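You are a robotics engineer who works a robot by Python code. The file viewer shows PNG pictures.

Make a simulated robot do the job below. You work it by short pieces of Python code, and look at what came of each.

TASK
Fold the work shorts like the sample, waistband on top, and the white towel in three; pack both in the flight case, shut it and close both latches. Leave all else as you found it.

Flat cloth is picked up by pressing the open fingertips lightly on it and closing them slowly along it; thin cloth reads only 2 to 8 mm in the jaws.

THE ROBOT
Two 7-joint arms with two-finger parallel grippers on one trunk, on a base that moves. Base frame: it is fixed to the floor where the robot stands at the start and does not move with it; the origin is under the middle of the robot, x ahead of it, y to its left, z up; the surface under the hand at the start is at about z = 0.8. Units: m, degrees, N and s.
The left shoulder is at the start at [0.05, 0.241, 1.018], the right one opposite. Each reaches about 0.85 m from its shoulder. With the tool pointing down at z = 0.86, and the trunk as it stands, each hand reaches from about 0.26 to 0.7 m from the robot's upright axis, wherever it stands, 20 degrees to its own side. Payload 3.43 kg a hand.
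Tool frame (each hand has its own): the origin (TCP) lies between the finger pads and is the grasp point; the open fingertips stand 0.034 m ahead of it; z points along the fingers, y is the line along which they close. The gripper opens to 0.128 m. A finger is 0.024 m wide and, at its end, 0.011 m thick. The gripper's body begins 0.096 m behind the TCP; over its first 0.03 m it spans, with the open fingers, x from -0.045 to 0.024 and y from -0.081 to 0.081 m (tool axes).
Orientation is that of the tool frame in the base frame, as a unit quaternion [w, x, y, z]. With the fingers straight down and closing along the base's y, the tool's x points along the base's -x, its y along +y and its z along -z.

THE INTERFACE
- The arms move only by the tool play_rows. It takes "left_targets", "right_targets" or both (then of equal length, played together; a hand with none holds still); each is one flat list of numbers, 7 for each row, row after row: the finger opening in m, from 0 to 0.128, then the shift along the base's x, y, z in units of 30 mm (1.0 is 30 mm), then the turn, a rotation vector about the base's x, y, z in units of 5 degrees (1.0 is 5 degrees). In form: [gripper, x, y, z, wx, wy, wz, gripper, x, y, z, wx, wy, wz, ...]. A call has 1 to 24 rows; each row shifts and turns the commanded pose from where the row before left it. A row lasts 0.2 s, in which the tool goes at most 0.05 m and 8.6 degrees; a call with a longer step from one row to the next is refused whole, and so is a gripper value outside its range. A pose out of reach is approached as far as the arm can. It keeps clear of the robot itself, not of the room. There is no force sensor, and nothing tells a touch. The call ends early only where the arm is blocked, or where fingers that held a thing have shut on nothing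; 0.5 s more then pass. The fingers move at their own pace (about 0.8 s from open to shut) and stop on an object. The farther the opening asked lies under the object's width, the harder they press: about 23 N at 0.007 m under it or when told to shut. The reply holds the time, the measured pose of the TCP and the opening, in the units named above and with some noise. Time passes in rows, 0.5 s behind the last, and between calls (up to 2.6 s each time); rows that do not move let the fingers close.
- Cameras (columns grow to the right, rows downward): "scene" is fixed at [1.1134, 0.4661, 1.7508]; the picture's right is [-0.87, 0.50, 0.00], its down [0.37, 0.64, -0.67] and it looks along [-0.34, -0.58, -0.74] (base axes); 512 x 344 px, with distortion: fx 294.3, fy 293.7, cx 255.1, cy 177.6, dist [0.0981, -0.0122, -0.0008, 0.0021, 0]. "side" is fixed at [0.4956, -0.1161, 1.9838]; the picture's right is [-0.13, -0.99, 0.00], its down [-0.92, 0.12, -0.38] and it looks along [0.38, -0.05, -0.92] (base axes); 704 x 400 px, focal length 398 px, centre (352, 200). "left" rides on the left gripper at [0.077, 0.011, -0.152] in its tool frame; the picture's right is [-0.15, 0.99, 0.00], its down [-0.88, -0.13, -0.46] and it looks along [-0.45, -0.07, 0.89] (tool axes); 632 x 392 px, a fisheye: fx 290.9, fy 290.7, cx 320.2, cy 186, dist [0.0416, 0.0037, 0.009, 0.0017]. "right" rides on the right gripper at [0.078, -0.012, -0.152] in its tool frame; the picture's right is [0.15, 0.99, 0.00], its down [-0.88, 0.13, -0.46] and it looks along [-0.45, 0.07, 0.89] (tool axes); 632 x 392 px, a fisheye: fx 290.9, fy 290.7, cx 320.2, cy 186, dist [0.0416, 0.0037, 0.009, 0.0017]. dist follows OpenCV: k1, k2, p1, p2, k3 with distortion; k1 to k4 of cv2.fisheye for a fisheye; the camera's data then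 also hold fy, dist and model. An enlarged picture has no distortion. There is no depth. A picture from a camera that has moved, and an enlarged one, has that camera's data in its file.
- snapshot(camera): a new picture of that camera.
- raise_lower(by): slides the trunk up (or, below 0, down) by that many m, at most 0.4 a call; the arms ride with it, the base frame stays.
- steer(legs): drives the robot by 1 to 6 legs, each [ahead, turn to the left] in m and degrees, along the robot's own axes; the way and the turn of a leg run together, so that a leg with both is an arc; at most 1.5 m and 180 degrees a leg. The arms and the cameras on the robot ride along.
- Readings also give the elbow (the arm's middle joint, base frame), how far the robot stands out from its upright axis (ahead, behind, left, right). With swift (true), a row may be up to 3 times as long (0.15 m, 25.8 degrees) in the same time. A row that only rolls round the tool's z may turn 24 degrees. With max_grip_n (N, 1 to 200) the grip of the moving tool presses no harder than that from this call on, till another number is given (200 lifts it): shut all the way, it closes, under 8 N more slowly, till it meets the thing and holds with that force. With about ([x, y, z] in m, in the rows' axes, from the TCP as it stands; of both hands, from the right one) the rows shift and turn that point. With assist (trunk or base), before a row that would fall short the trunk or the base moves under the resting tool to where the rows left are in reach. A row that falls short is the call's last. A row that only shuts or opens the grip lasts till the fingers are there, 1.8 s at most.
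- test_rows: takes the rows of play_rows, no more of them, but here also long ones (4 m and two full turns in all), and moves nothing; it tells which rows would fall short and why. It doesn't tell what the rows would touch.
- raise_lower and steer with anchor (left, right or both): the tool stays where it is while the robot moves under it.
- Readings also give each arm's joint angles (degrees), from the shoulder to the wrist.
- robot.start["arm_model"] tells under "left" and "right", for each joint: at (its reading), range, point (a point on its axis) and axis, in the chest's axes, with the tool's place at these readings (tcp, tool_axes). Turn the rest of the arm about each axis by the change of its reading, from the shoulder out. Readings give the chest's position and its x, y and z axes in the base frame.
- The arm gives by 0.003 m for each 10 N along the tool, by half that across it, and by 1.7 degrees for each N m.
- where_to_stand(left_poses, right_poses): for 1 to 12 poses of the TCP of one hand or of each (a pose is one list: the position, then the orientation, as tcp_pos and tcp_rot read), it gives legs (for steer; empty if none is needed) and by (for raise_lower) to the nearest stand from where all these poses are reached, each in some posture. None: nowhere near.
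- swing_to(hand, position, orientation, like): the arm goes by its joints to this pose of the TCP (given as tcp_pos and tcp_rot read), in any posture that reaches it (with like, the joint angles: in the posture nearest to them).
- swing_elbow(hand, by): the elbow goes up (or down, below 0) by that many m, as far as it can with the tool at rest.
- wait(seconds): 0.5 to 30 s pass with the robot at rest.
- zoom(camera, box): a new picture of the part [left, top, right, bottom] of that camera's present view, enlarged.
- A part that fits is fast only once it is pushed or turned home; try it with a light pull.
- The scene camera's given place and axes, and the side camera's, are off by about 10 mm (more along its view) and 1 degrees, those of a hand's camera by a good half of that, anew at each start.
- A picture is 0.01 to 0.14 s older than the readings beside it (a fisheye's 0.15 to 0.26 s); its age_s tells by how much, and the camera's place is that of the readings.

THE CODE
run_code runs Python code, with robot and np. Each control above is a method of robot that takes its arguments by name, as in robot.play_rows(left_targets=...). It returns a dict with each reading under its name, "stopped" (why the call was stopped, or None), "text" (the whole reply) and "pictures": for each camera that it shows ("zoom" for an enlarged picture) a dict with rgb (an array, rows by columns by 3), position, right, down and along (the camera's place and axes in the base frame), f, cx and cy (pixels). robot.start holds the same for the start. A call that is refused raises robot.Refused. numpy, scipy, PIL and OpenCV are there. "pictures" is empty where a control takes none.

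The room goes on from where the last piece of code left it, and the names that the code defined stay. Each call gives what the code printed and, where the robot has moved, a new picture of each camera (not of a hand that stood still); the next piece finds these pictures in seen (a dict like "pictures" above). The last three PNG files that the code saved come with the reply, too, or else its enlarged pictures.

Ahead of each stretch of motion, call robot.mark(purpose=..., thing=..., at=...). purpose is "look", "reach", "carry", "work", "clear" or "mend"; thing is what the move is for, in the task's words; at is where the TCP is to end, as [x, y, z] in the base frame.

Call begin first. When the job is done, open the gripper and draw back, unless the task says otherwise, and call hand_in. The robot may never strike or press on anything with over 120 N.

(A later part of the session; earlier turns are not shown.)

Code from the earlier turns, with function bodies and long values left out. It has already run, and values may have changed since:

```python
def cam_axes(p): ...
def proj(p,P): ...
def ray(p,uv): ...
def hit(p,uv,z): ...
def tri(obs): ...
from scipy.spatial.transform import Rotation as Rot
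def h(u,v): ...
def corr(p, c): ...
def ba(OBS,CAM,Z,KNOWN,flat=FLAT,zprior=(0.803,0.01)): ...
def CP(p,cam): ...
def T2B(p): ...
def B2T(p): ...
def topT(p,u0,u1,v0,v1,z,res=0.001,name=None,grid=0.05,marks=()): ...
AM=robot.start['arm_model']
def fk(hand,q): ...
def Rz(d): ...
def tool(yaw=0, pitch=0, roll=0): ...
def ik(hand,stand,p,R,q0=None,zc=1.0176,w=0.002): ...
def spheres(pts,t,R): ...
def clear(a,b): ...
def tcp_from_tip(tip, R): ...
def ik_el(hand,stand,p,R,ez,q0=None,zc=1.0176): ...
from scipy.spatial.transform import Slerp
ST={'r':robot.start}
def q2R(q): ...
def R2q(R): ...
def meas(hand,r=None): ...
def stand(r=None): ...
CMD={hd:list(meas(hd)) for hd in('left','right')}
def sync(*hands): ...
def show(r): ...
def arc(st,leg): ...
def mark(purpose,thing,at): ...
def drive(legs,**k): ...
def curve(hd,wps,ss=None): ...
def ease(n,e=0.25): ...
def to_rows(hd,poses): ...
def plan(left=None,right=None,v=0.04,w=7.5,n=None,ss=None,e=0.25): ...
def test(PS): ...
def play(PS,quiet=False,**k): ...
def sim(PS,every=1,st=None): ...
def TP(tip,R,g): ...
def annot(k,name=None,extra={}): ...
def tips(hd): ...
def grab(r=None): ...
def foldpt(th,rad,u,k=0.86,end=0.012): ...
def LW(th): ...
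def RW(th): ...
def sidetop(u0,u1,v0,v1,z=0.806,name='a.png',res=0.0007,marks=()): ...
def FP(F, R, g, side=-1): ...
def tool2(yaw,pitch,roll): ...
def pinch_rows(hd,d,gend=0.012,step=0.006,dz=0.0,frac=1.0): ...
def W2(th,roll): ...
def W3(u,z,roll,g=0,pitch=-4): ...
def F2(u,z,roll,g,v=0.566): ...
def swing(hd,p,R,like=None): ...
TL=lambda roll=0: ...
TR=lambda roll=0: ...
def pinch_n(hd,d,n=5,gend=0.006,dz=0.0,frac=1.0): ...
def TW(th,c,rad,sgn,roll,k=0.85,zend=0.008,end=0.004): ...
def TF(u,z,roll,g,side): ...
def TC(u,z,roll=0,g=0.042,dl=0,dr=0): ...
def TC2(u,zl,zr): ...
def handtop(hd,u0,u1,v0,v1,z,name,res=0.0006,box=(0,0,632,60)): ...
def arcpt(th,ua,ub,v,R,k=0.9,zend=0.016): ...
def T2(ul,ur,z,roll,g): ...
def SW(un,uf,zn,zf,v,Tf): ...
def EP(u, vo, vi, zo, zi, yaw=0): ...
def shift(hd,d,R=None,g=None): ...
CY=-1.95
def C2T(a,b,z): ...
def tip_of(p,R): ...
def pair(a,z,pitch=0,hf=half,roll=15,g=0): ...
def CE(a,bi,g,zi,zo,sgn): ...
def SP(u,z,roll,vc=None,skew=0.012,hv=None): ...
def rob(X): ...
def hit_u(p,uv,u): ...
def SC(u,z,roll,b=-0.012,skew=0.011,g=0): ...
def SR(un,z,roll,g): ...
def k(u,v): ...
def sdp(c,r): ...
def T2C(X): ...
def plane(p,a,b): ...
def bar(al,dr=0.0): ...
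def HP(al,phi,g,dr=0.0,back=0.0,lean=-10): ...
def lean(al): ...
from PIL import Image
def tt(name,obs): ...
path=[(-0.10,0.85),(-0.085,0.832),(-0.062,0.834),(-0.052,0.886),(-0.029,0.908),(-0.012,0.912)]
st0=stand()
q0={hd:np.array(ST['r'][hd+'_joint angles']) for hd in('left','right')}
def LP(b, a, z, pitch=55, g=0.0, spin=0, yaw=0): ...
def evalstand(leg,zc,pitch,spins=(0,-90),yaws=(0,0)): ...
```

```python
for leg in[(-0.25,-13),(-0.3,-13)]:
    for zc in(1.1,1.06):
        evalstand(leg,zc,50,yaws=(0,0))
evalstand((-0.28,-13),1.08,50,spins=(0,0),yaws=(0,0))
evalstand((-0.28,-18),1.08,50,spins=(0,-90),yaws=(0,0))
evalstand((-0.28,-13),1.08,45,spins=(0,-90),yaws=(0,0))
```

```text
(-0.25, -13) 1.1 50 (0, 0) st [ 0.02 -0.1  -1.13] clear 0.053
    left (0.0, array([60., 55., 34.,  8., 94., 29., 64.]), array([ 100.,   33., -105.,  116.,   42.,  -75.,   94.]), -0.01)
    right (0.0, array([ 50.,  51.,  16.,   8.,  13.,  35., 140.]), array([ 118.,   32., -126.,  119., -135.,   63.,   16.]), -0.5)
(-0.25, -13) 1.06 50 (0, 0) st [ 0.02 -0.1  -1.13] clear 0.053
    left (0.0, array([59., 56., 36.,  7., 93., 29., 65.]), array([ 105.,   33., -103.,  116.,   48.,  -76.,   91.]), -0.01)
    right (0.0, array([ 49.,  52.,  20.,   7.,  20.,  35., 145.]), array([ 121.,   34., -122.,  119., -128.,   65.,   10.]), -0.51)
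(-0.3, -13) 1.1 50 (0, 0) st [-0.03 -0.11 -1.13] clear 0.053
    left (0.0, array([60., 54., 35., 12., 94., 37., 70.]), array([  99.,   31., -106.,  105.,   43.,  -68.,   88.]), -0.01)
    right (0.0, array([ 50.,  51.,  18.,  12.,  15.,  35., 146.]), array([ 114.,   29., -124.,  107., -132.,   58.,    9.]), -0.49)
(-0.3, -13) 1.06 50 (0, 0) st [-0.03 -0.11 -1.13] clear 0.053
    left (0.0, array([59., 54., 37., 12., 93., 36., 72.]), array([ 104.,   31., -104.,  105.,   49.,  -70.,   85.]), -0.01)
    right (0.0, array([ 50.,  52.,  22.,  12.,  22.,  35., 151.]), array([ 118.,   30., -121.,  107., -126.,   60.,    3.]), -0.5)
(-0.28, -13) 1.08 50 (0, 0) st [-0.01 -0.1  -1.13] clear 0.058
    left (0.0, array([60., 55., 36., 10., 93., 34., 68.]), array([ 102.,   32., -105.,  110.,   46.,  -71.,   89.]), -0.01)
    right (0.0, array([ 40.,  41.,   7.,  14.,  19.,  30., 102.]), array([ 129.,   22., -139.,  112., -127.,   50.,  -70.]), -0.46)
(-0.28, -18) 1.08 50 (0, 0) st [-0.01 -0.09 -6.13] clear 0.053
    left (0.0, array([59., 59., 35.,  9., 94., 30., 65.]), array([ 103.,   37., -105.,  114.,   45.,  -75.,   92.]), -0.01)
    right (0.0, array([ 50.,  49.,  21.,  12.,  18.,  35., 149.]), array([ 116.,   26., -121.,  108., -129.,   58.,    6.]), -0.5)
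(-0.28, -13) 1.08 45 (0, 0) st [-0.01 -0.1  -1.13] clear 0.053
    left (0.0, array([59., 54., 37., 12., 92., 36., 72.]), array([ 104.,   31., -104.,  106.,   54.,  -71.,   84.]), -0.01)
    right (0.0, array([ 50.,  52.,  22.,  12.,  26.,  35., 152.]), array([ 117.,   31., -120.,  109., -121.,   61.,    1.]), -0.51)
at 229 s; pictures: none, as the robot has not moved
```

```python
mark('reach','latches',LP(-0.12,-0.09,0.835,50,spin=-90)[0])
r=drive([(-0.28,-13)])
if not r['stopped']:
    r=robot.raise_lower(by=-0.13); ST['r']=r; sync(); show(r)
```

```text
t 231.3 stopped None stand [-0.012 -0.103 -1.782] chest z 1.2076
left tcp [0.4193 0.1787 1.0258] err [0. 0. 0.] rot err [0. 0. 0.] open 0.018 q [113.4, 72.6, -107.5, 130.6, 79.3, -78.4, 61.1] elb [0.159 0.424 1.246]
right tcp [ 0.2733 -0.2287  1.0265] err [0. 0. 0.] rot err [0. 0. 0.] open 0.0257 q [119.6, 28.1, -105.6, 131.8, -71.3, 81.5, 21.6] elb [ 0.275 -0.482  1.343]
t 233.5 stopped None stand [-0.012 -0.103 -1.788] chest z 1.0773
left tcp [0.4188 0.1787 0.8968] err [0. 0. 0.] rot err [0. 0. 0.] open 0.018 q [113.7, 72.6, -107.6, 130.6, 79.5, -78.5, 61.1] elb [0.158 0.424 1.116]
right tcp [ 0.2728 -0.2285  0.8974] err [0. 0. 0.] rot err [0. 0. 0.] open 0.0257 q [119.9, 28.1, -105.5, 131.7, -71.0, 81.5, 21.5] elb [ 0.274 -0.481  1.213]
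at 233 s; pictures: scene, right, left, side
```

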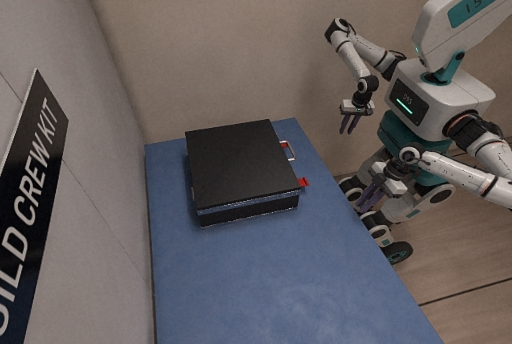

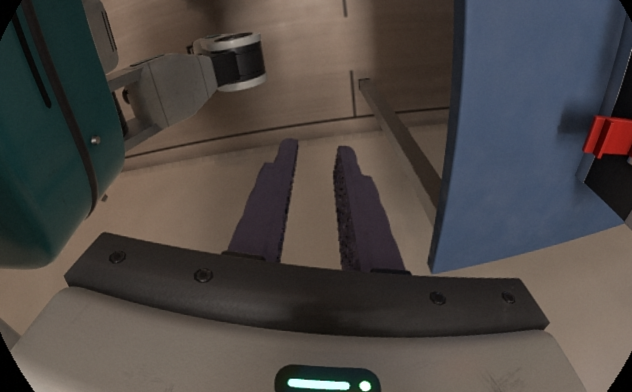

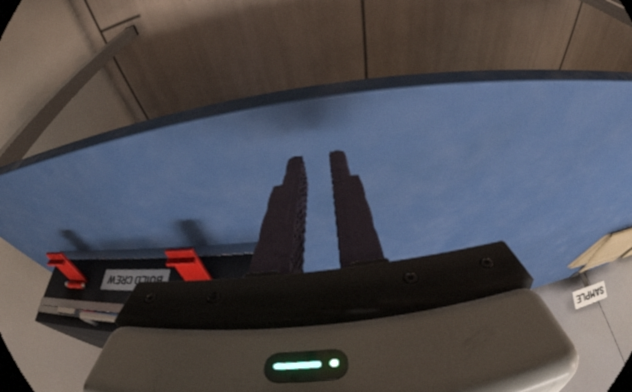

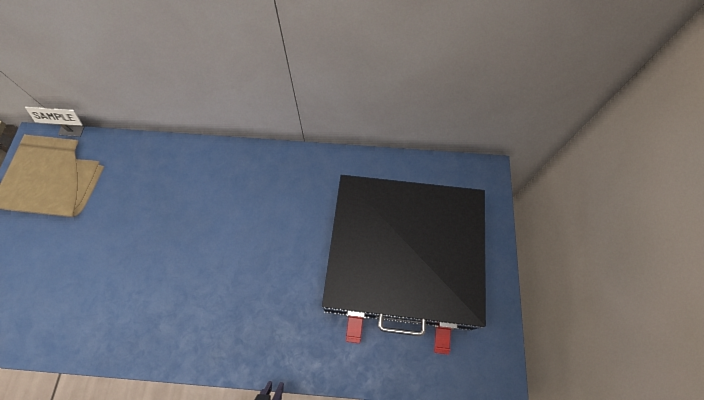

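```python
ZL=robot.zoom(camera='left',box=[30,200,240,340])['pictures']['zoom']; Image.fromarray(ZL['rgb']).save('z1.png')
ZR=robot.zoom(camera='right',box=[545,85,632,190])['pictures']['zoom']; Image.fromarray(ZR['rgb']).save('z2.png')
ZS=robot.zoom(camera='side',box=[315,280,495,370])['pictures']['zoom']; Image.fromarray(ZS['rgb']).save('z3.png')
SIDE0=robot.snapshot(camera='side')['pictures']['side']
print(ZL['rgb'].shape,ZR['rgb'].shape,ZS['rgb'].shape)
zl,zr,zs=CP(ZL,'left'),CP(ZR,'right'),CP(ZS,'side')
for nm,p in(('l',zl),('r',zr),('s',zs)):
    for lab,X in [('Ltip out',(-0.072,0.14,0.847)),('Ltip in',(-0.072,0.10,0.847)),('Rtip in',(-0.072,-0.10,0.847)),('Rtip out',(-0.072,-0.14,0.847)),('Lhinge out',(-0.007,0.14,0.858)),('Rhinge in',(-0.007,-0.10,0.858))]:
        print(nm,lab,np.round(proj(p,T2B(C2T(*X)))))
```

```text
(632, 632, 3) (632, 632, 3) (400, 704, 3)
l Ltip out [539. 213.]
l Ltip in [480. 219.]
l Rtip in [190. 249.]
l Rtip out [134. 255.]
l Lhinge out [574. 268.]
l Rhinge in [263. 299.]
r Ltip out [ 2771. -3204.]
r Ltip in [ 1787. -1802.]
r Rtip in [345. 256.]
r Rtip out [238. 407.]
r Lhinge out [ 4621. -3962.]
r Rhinge in [694. 241.]
s Ltip out [120. 264.]
s Ltip in [177. 271.]
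s Rtip in [467. 308.]
s Rtip out [525. 315.]
s Lhinge out [131. 166.]
s Rhinge in [473. 208.]
at 233 s; pictures: z1.png, z2.png, z3.png
```

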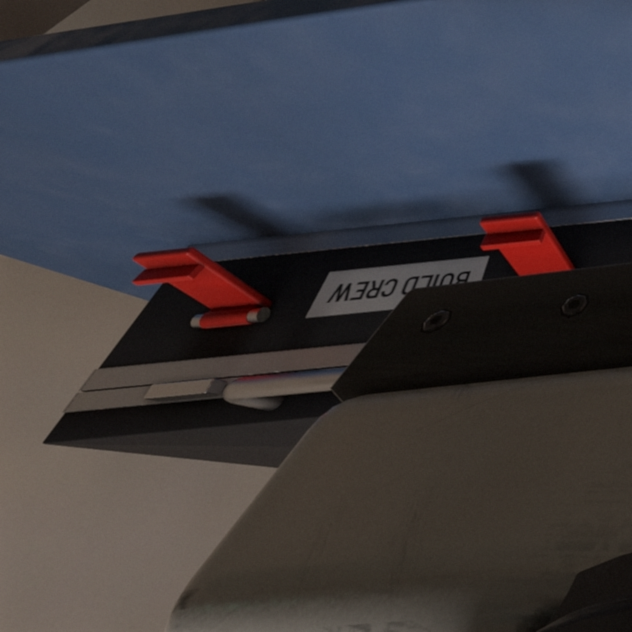

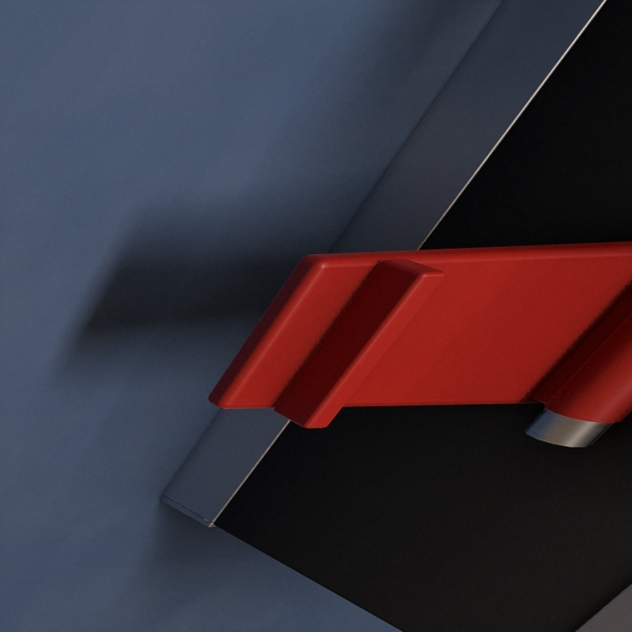

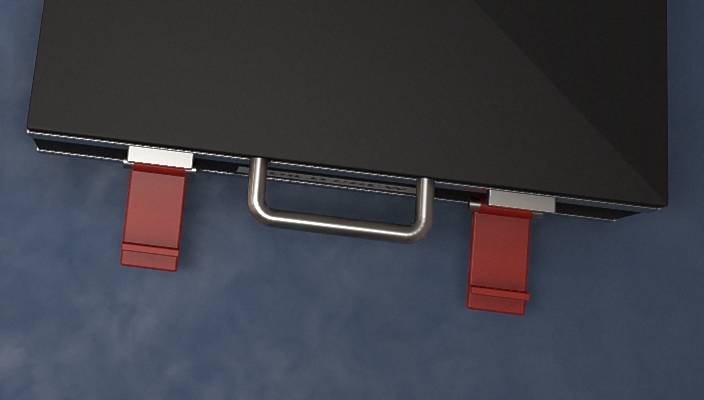

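```python
tt('R pin inner',[(zl,(264,315)),(zs,(471,204))])
tt('R pin outer',[(zl,(192,322)),(zs,(542,213)),(zr,(562,432))])
tt('R tip in',[(zl,(192,250)),(zs,(468,308)),(zr,(312,256))])
tt('R tip out',[(zl,(134,258)),(zs,(524,315)),(zr,(215,405))])
tt('L tip out',[(zl,(541,214)),(zs,(121,265))])
def flap(th,s=0.052,d=0.013):
    t=np.radians(th); return (-0.007-s*np.cos(t)-d*np.sin(t), 0.858+s*np.sin(t)-d*np.cos(t))
SP={'left':(0.12,0),'right':(-0.12,-90)}
def LH(hd,a,z,g=0.0): return LP(SP[hd][0],a,z,50,g,spin=SP[hd][1])
W={}
for hd in SP:
    W[hd]=[LH(hd,-0.125,0.848),LH(hd,-0.085,0.830),LH(hd,-0.066,0.832),LH(hd,*flap(5)),LH(hd,*flap(25)),LH(hd,*flap(45)),LH(hd,*flap(60)),LH(hd,*flap(72))]
ss=np.cumsum([9,2.5,1.5,1.7,1.6,1.6,1.3,1.3]); ss=ss/ss[-1]
PS=plan(left=W['left'],right=W['right'],n=24,ss=ss,e=0.12)
for hd in PS:
    rows=to_rows(hd,PS[hd]); print(hd,np.linalg.norm(rows[:,1:4],axis=1).max()*.03,np.linalg.norm(rows[:,4:],axis=1).max()*5)
    PS[hd]=[(p,R,0.0) for p,R,g in PS[hd]]
    print(np.round([T2C(p+R[:,2]*0.034) for p,R,g in PS[hd]],3).tolist())
r=test(PS); sim(PS,4)
```

```text
R pin inner T [ 0.6139 -0.2271  0.8696] C [-0.0049 -0.0953  0.8696] [array([-1.6, -0.2]), array([-0.9, -1.1])]
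R pin outer T [ 0.61   -0.2771  0.8681] C [-0.0071 -0.1455  0.8681] [array([ 4.4, -3.8]), array([0.5, 2.3]), array([17.4,  7.5])]
R tip in T [ 0.5468 -0.2307  0.8446] C [-0.0718 -0.1012  0.8446] [array([-0.6, -4.3]), array([-0.3, -0.2]), array([18.4,  1.8])]
R tip out T [ 0.545  -0.2695  0.8462] C [-0.0723 -0.14    0.8462] [array([-0. , -4.7]), array([0.8, 0.6]), array([19.2,  1.1])]
L tip out T [0.5551 0.0106 0.8473] C [-0.0718  0.1402  0.8473] [array([-2. , -0.4]), array([-1.4, -1.2])]
left 0.02778994394649775 2.9351177608177803
[[-0.2, 0.29, 0.865], [-0.197, 0.269, 0.864], [-0.193, 0.242, 0.863], [-0.188, 0.214, 0.86], [-0.181, 0.19, 0.858], [-0.174, 0.169, 0.855], [-0.166, 0.151, 0.852], [-0.157, 0.137, 0.849], [-0.148, 0.127, 0.845], [-0.139, 0.121, 0.841], [-0.129, 0.12, 0.837], [-0.114, 0.12, 0.828], [-0.098, 0.12, 0.821], [-0.084, 0.12, 0.821], [-0.073, 0.12, 0.823], [-0.069, 0.12, 0.831], [-0.068, 0.12, 0.843], [-0.067, 0.12, 0.854], [-0.066, 0.12, 0.864], [-0.062, 0.12, 0.875], [-0.056, 0.12, 0.883], [-0.05, 0.12, 0.889], [-0.046, 0.12, 0.893], [-0.043, 0.12, 0.894]]
right 0.02123229963191773 5.14598264818371
[[-0.334, -0.114, 0.863], [-0.317, -0.116, 0.862], [-0.295, -0.117, 0.86], [-0.271, -0.118, 0.858], [-0.248, -0.119, 0.856], [-0.225, -0.12, 0.853], [-0.204, -0.121, 0.85], [-0.183, -0.121, 0.847], [-0.163, -0.121, 0.844], [-0.144, -0.12, 0.841], [-0.127, -0.12, 0.837], [-0.111, -0.12, 0.829], [-0.097, -0.12, 0.822], [-0.083, -0.12, 0.822], [-0.073, -0.12, 0.824], [-0.068, -0.12, 0.832], [-0.067, -0.12, 0.844], [-0.067, -0.12, 0.855], [-0.066, -0.12, 0.865], [-0.061, -0.12, 0.875], [-0.055, -0.12, 0.884], [-0.049, -0.12, 0.89], [-0.045, -0.12, 0.893], [-0.043, -0.12, 0.895]]
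24 rows: every row is in reach
0 err 0.0 0.0 clear 0.197 [ 113.   71. -108.  132.   78.  -78.   65.] [ 120.   28. -106.  132.  -73.   81.   21.]
4 err 0.0 0.0 clear 0.105 [ 106.   51. -106.  136.   61.  -79.   91.] [ 120.   30. -112.  133.  -96.   78.   21.]
8 err 0.0 0.0 clear 0.056 [  99.   36. -109.  133.   41.  -85.  105.] [ 115.   31. -122.  135. -129.   76.   26.]
12 err 0.0 0.0 clear 0.053 [  95.   33. -112.  124.   31.  -79.  105.] [ 108.   30. -127.  126. -147.   71.   26.]
16 err 0.0 0.0 clear 0.053 [  97.   33. -110.  119.   35.  -76.  100.] [ 111.   31. -126.  121. -142.   67.   20.]
20 err 0.0 0.0 clear 0.053 [ 102.   34. -107.  118.   42.  -75.   96.] [ 116.   32. -123.  119. -134.   65.   15.]
23 err 0.0 0.0 clear 0.053 [ 103.   33. -106.  115.   44.  -74.   93.] [ 117.   31. -123.  117. -132.   63.   12.]
at 233 s; pictures: scene, side
```

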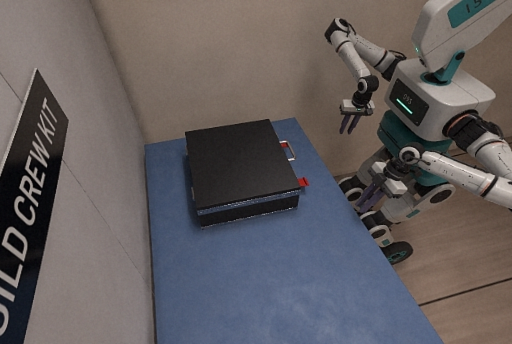

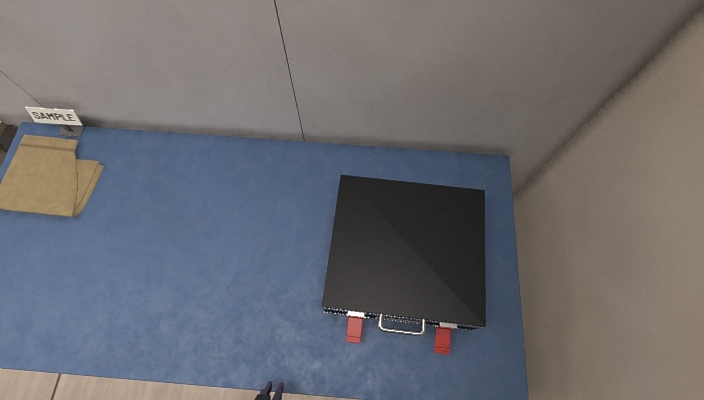

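```python
def flap(th,s=0.054,d=0.013):
    t=np.radians(th); return (-0.006-s*np.cos(t)-d*np.sin(t), 0.868+s*np.sin(t)-d*np.cos(t))
W={hd:[LH(hd,-0.125,0.848),LH(hd,-0.088,0.832),LH(hd,-0.069,0.832)] for hd in SP}
ss=np.cumsum([9,2.5,1.7]); ss=ss/ss[-1]
PS=plan(left=W['left'],right=W['right'],n=12,ss=ss,e=0.2)
for hd in PS:
    rows=to_rows(hd,PS[hd]); print(hd,np.linalg.norm(rows[:,1:4],axis=1).max()*.03,np.linalg.norm(rows[:,4:],axis=1).max()*5)
    PS[hd]=[(p,R,0.0) for p,R,g in PS[hd]]
r=test(PS)
if 'every row' in r['text']:
    mark('reach','latches',W['right'][-1][0])
    r=play(PS)
    if not r['stopped'] and all(np.linalg.norm(meas(hd)[0]-CMD[hd][0])<0.003 for hd in SP):
        W={hd:[LH(hd,*flap(t)) for t in(-3,15,30,45,60,72)] for hd in SP}
        PS=plan(left=W['left'],right=W['right'],n=9,e=0.25)
        r=test(PS)
        if 'every row' in r['text']:
            mark('work','latches',LH('right',*flap(90))[0])
            r=play(PS)
```

```text
left 0.037987027002950875 4.025988782248679
right 0.029258192201717867 7.05854759621695
12 rows: every row is in reach
t 236.2 stopped None stand [-0.012 -0.103 -1.788] chest z 1.0783
left tcp [ 0.5233 -0.0087  0.844 ] err [-0.0001 -0.0002 -0.0007] rot err [ 0.1 -0.1 -0. ] open 0.0 q [96.7, 32.2, -114.1, 120.3, 32.0, -75.3, 104.5] elb [0.321 0.278 1.102]
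right tcp [ 0.5158 -0.2484  0.8444] err [-0.0001  0.     -0.001 ] rot err [ 0.2 -0.  -0. ] open 0.0 q [109.3, 29.4, -128.3, 121.7, -145.7, 67.3, 24.6] elb [ 0.291 -0.492  1.158]
9 rows: every row is in reach
t 238.3 stopped None stand [-0.012 -0.103 -1.788] chest z 1.0772
left tcp [ 0.5574 -0.0096  0.9269] err [ 0.0001  0.0001 -0.0011] rot err [ 0.1 -0.1 -0.2] open 0.0 q [106.0, 33.2, -107.7, 115.5, 46.5, -72.9, 93.4] elb [0.311 0.282 1.145]
right tcp [ 0.5496 -0.2499  0.9279] err [-0.0002 -0.0003 -0.0009] rot err [ 0.2 -0.  -0. ] open 0.0 q [120.0, 31.0, -123.9, 116.8, -129.5, 62.3, 11.6] elb [ 0.268 -0.498  1.205]
at 238 s; pictures: scene, right, left, side
```

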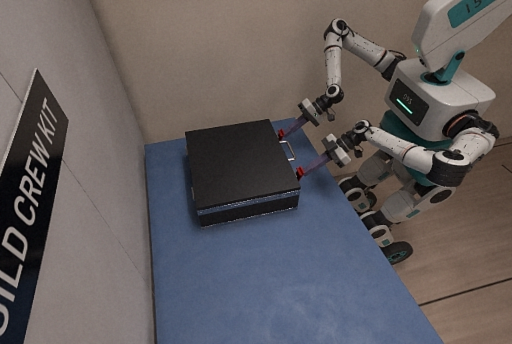

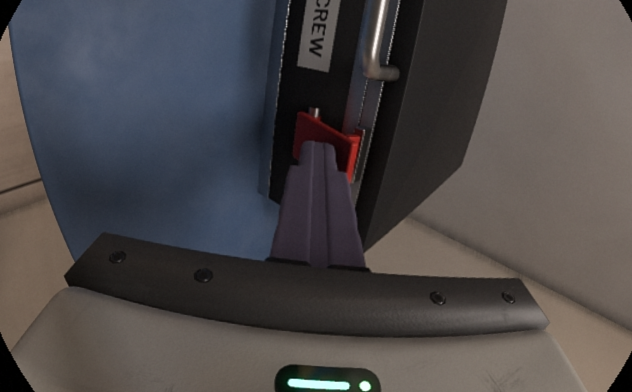

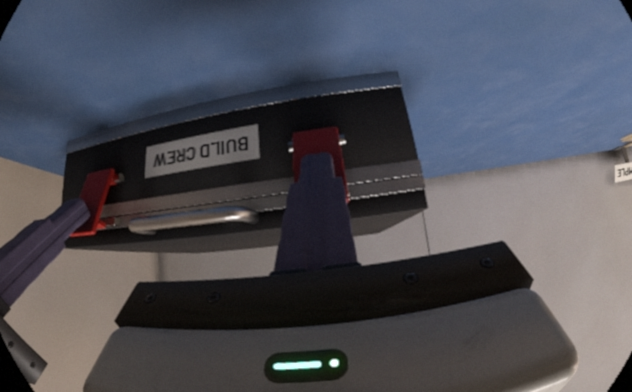

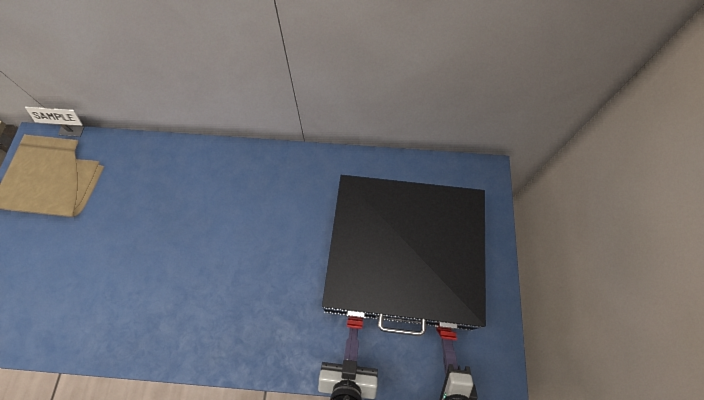

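```python
def look3():
    global ZA,ZB,ZC
    ZA=robot.zoom(camera='scene',box=[280,155,320,190])['pictures']['zoom']; Image.fromarray(ZA['rgb']).save('z1.png')
    ZB=robot.zoom(camera='right',box=[280,95,385,200])['pictures']['zoom']; Image.fromarray(ZB['rgb']).save('z2.png')
    ZC=robot.zoom(camera='side',box=[315,280,495,370])['pictures']['zoom']; Image.fromarray(ZC['rgb']).save('z3.png')
look3()
```

```text
at 238 s; pictures: z1.png, z2.png, z3.png
```

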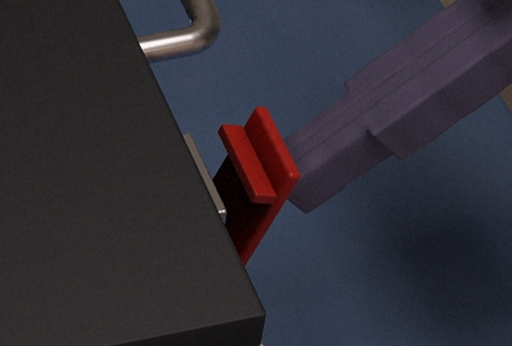

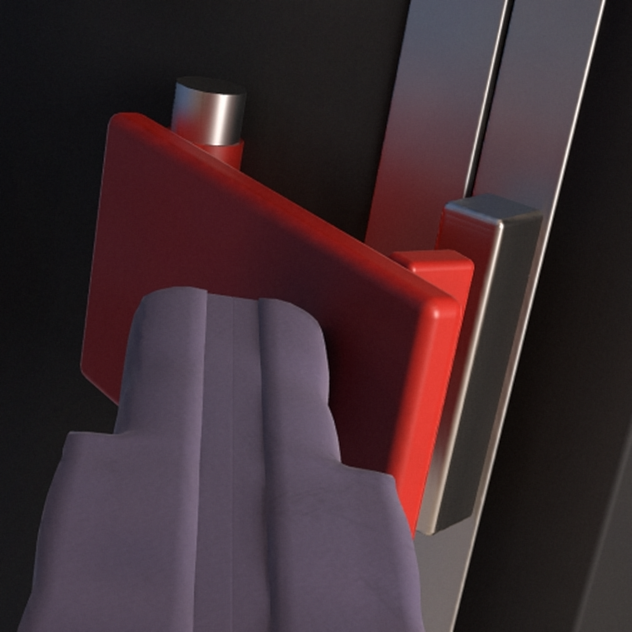

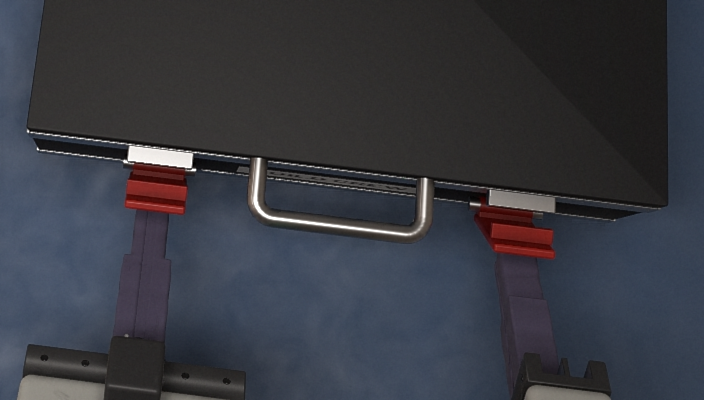

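```python
W={hd:[LH(hd,*flap(t)) for t in(81,90)] for hd in SP}
PS=plan(left=W['left'],right=W['right'],n=4,e=0.3)
r=play(PS)
look3()
```

```text
t 239.6 stopped None stand [-0.013 -0.103 -1.793] chest z 1.0772
left tcp [ 0.5735 -0.0108  0.9336] err [ 0.0001 -0.0005 -0.0011] rot err [ 0.1 -0.2 -0.2] open 0.0 q [105.9, 32.5, -107.0, 111.9, 47.8, -71.4, 90.8] elb [0.312 0.279 1.146]
right tcp [ 0.5654 -0.2505  0.9347] err [-0.0004 -0.0004 -0.0007] rot err [ 0.2 -0.  -0. ] open 0.0 q [119.8, 30.5, -123.3, 113.3, -127.8, 60.7, 8.7] elb [ 0.27  -0.496  1.205]
at 240 s; pictures: scene, right, left, side, z1.png, z2.png, z3.png
```

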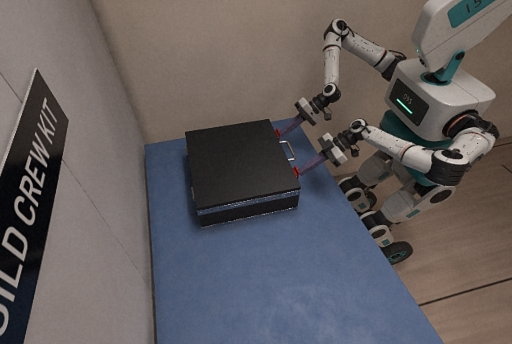

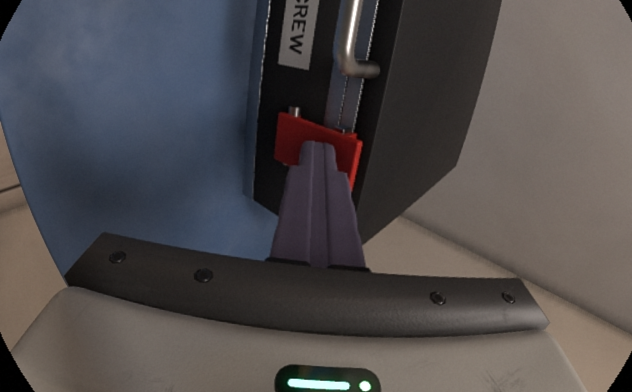

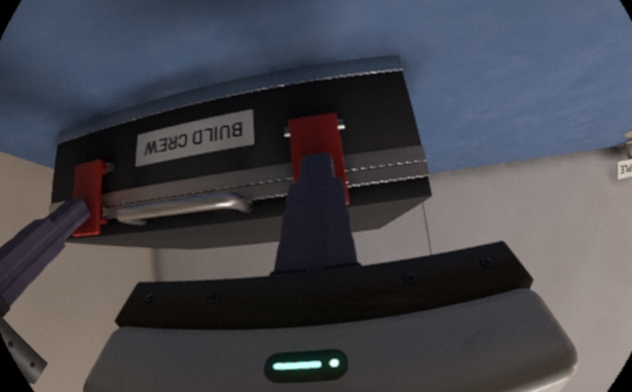

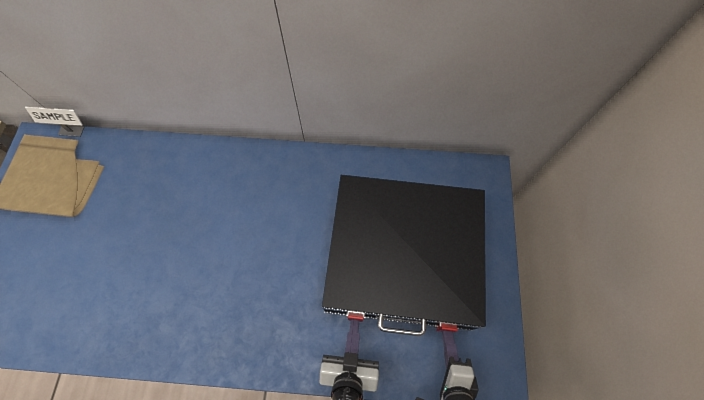

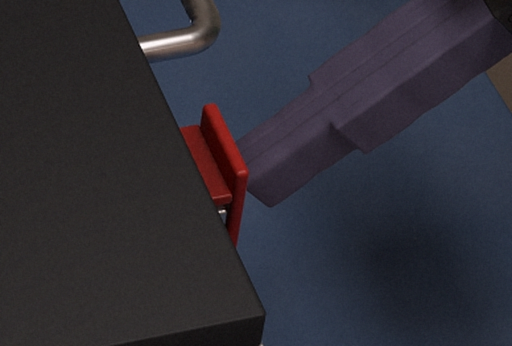

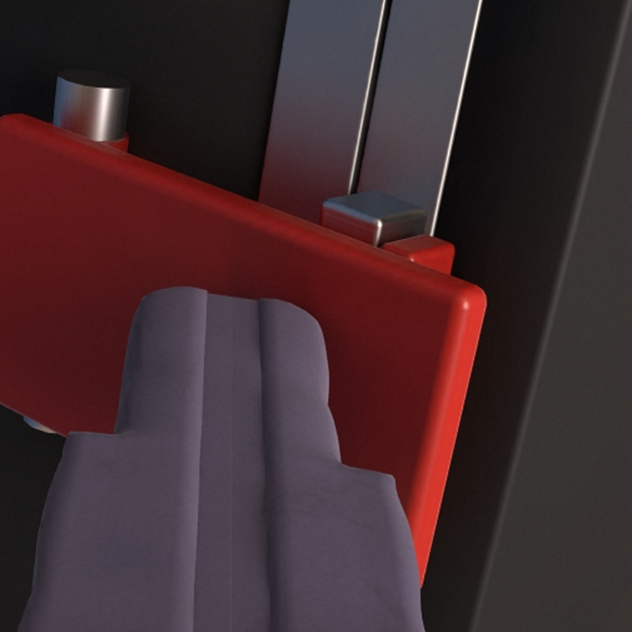

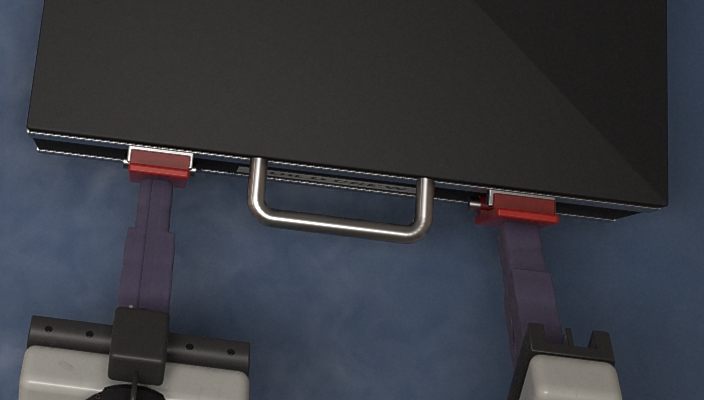

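```python
A0,B0,C0=ZA,ZB,ZC
a,z=flap(90)
PS=plan(left=[LH('left',a+0.005,z)],right=[LH('right',a+0.005,z)],n=2,e=0.3)
r=play(PS)
look3()
```

```text
t 240.3 stopped None stand [-0.014 -0.103 -1.793] chest z 1.0772
left tcp [ 0.5736 -0.0115  0.9339] err [-0.0047 -0.001  -0.0008] rot err [ 0.1  0.1 -0.3] open 0.0 q [105.8, 32.4, -106.8, 111.3, 48.2, -71.1, 90.2] elb [0.312 0.279 1.146]
right tcp [ 0.5662 -0.2506  0.9349] err [-0.0046 -0.0002 -0.0005] rot err [ 0.1  0.3 -0.2] open 0.0 q [119.7, 30.3, -123.3, 112.6, -127.2, 60.5, 8.1] elb [ 0.27  -0.494  1.204]
at 240 s; pictures: scene, side, z1.png, z2.png, z3.png
```

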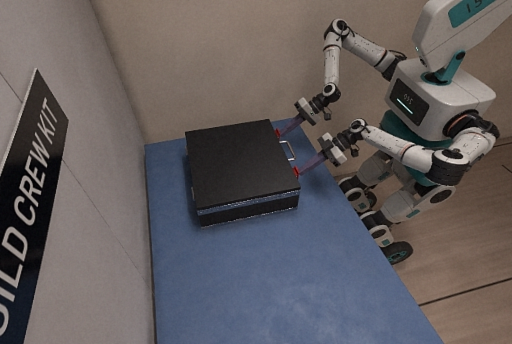

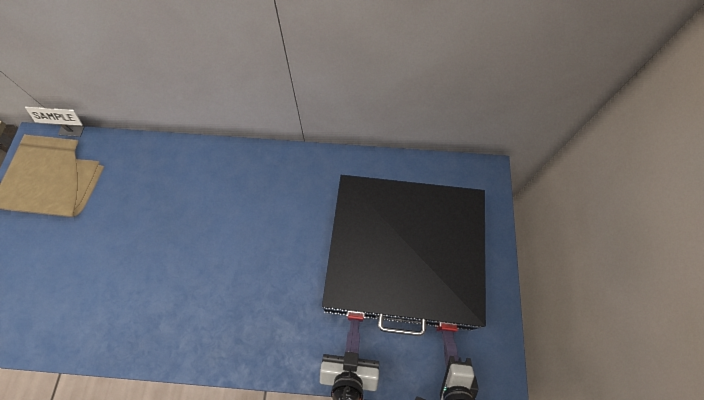

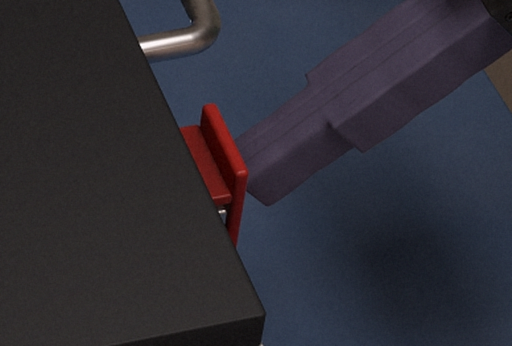

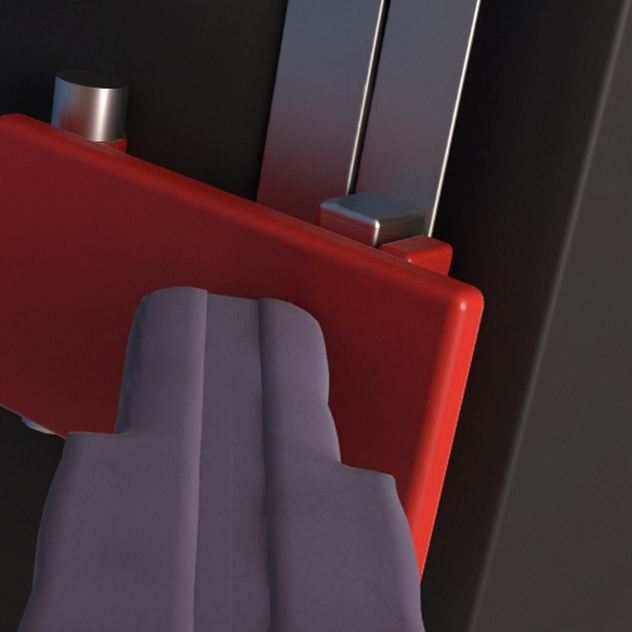

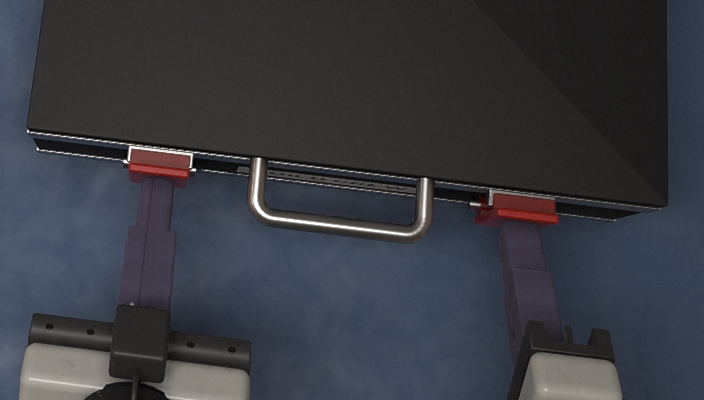

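```python
ZD=robot.zoom(camera='left',box=[55,145,160,250])['pictures']['zoom']; Image.fromarray(ZD['rgb']).save('z1.png')
ZE=robot.zoom(camera='right',box=[262,90,377,205])['pictures']['zoom']; Image.fromarray(ZE['rgb']).save('z2.png')
ZF=robot.zoom(camera='left',box=[265,105,375,215])['pictures']['zoom']; Image.fromarray(ZF['rgb']).save('z3.png')
tt('L top outer',[(CP(ZA,'scene'),(246,173)),(CP(ZC,'side'),(129,178))])
```

```text
L top outer T [0.6068 0.0064 0.9328] C [-0.0199  0.1378  0.9328] [array([6.1, 1.6]), array([ 2.3, -3.1])]
at 240 s; pictures: z1.png, z2.png, z3.png
```

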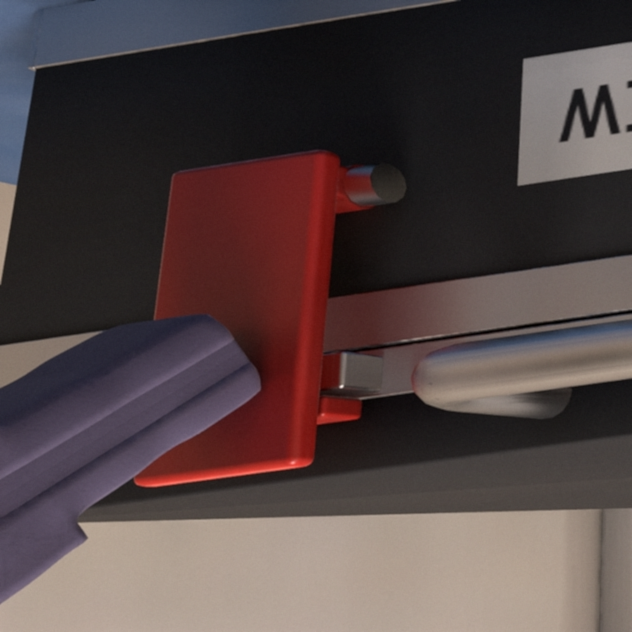

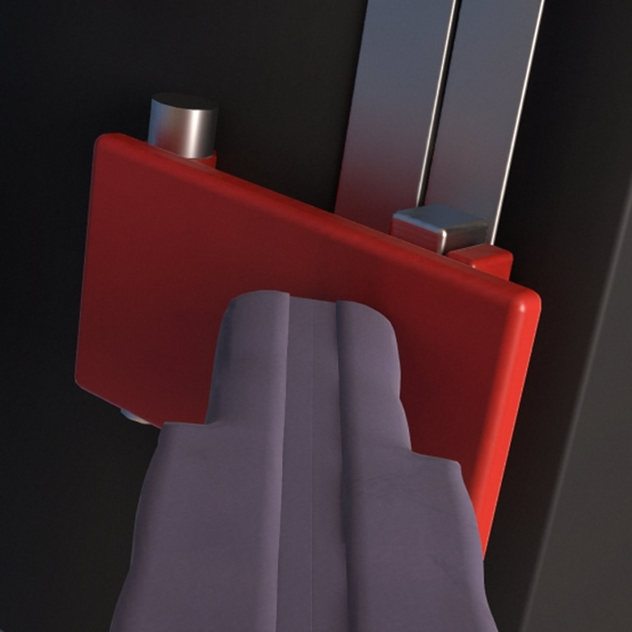

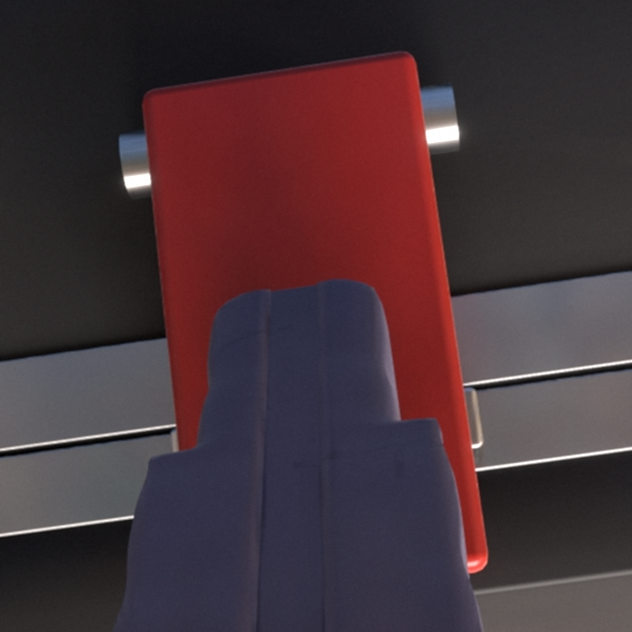

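```python
zd,ze=CP(ZD,'left'),CP(ZE,'right')
tt('R flap bottom inner',[(zd,(324,154)),(ze,(103,140))])
tt('R flap top inner',[(zd,(297,463)),(ze,(521,305))])
tt('R catch front top inner',[(zd,(342,388)),(ze,(442,232))])
tt('R hook end',[(zd,(360,417)),(ze,(511,255))])
```

```text
R flap bottom inner T [ 0.6002 -0.2326  0.8651] C [-0.0183 -0.1013  0.8651] [array([-3.5, -2.4]), array([ 5.4, -1.8])]
R flap top inner T [ 0.6006 -0.2327  0.9382] C [-0.0179 -0.1014  0.9382] [array([-4.7, -3.8]), array([10.1, -2.5])]
R catch front top inner T [ 0.607  -0.23    0.9211] C [-0.0117 -0.0985  0.9211] [array([-4.4, -3.4]), array([ 8.8, -2.4])]
R hook end T [ 0.6143 -0.2326  0.9271] C [-0.0042 -0.1008  0.9271] [array([-3.5, -2.9]), array([ 7.5, -1.9])]
at 240 s; pictures: none, as the robot has not moved
```

```python
W={'left':[LP(0.12,-0.05,0.932,50,0.0),LP(0.15,-0.15,1.0,45,0.08)],
   'right':[LP(-0.12,-0.05,0.932,50,0.0,spin=-90),LP(-0.12,-0.15,1.0,45,0.08,spin=-90)]}
PS=plan(left=W['left'],right=W['right'],n=7,e=0.3)
for hd in PS:
    PS[hd]=[(p,R,0.0 if i<2 else 0.08) for i,(p,R,g) in enumerate(PS[hd])]
    print(np.round([T2C(p+R[:,2]*0.034) for p,R,g in PS[hd]],3).tolist())
r=test(PS); sim(PS,3)
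if 'every row' in r['text']:
    mark('clear','latches',W['right'][-1][0])
    r=play(PS)
    ZA=robot.zoom(camera='scene',box=[170,105,330,240])['pictures']['zoom']; Image.fromarray(ZA['rgb']).save('z1.png')
    ZC=robot.zoom(camera='side',box=[315,280,495,370])['pictures']['zoom']; Image.fromarray(ZC['rgb']).save('z2.png')
    ZB=robot.zoom(camera='left',box=[90,60,400,250])['pictures']['zoom']; Image.fromarray(ZB['rgb']).save('z3.png')
```

```text
[[-0.035, 0.12, 0.916], [-0.058, 0.12, 0.923], [-0.083, 0.122, 0.934], [-0.108, 0.128, 0.948], [-0.132, 0.136, 0.965], [-0.149, 0.144, 0.981], [-0.158, 0.15, 0.992]]
[[-0.034, -0.12, 0.917], [-0.056, -0.12, 0.923], [-0.082, -0.12, 0.934], [-0.107, -0.12, 0.948], [-0.13, -0.12, 0.965], [-0.148, -0.12, 0.982], [-0.158, -0.12, 0.992]]
7 rows: every row is in reach
0 err 0.0 0.0 clear 0.053 [ 107.   33. -107.  113.   48.  -73.   91.] [ 121.   31. -123.  115. -127.   62.    9.]
3 err 0.0 0.0 clear 0.06 [ 113.   37. -103.  127.   57.  -81.   94.] [ 129.   34. -120.  127. -119.   68.   11.]
6 err 0.0 0.0 clear 0.081 [120.  44. -97. 133.  71. -85.  91.] [ 137.   37. -113.  132. -104.   73.    7.]
t 242.2 stopped None stand [-0.012 -0.103 -1.788] chest z 1.0769
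left tcp [0.4448 0.0243 1.0148] err [ 0.0001  0.0001 -0.0008] rot err [ 0.1 -0.2  0.1] open 0.0798 q [120.9, 43.5, -97.2, 133.8, 70.6, -85.1, 91.7] elb [0.257 0.329 1.197]
right tcp [ 0.436  -0.2462  1.0151] err [-0.0002 -0.0005 -0.0012] rot err [-0.3  0.1  0.1] open 0.0798 q [137.8, 37.0, -114.1, 132.6, -103.9, 72.3, 7.3] elb [ 0.205 -0.522  1.263]
at 242 s; pictures: scene, right, left, side, z1.png, z2.png, z3.png
```

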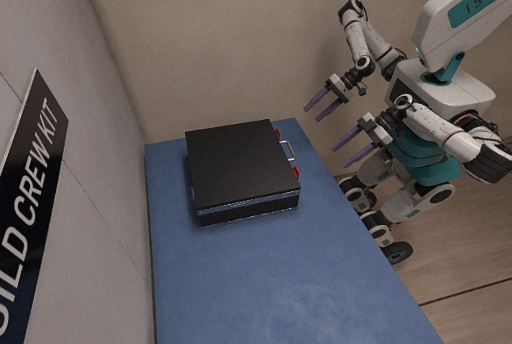

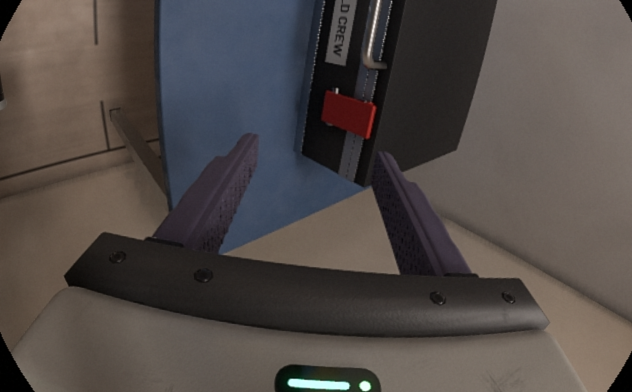

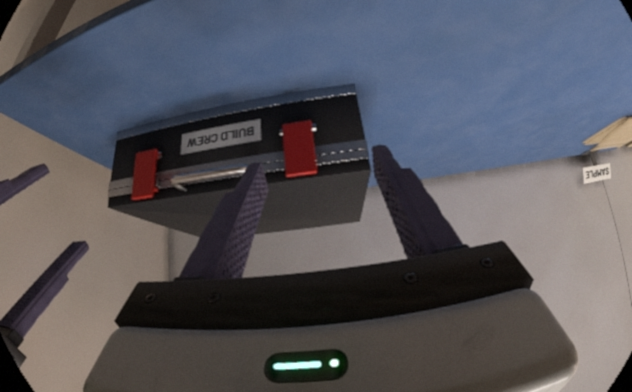

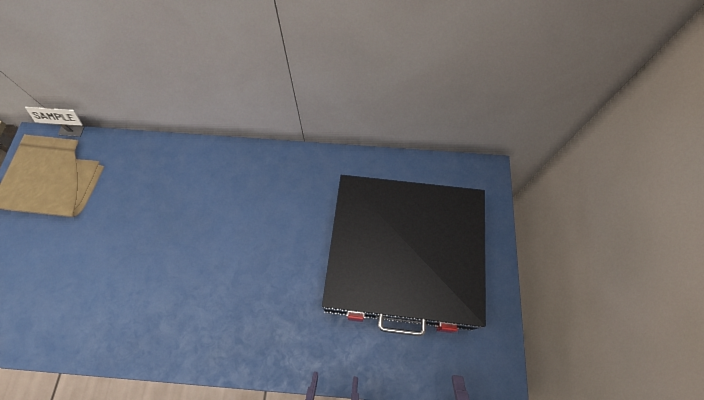

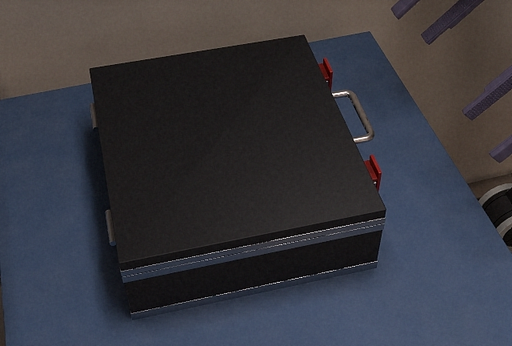

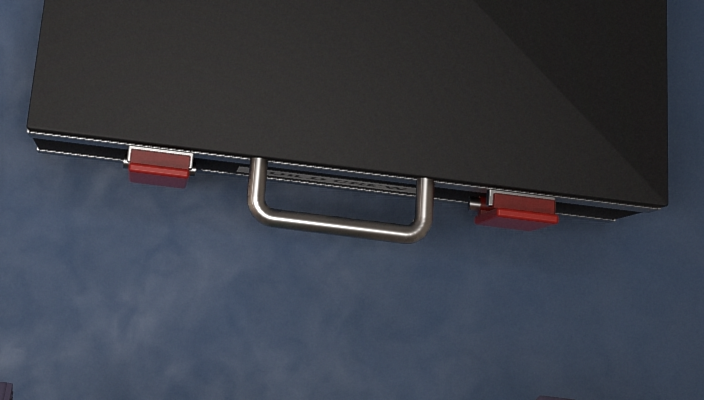

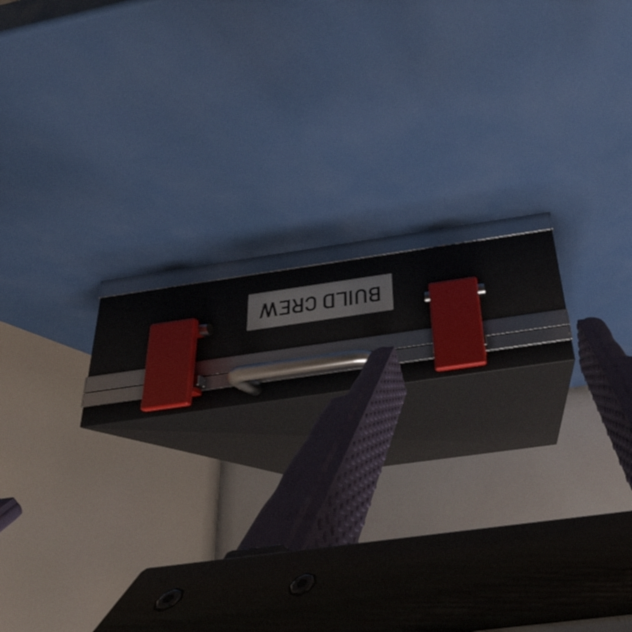

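Request:
hand_in()

```text
Handed in.
```

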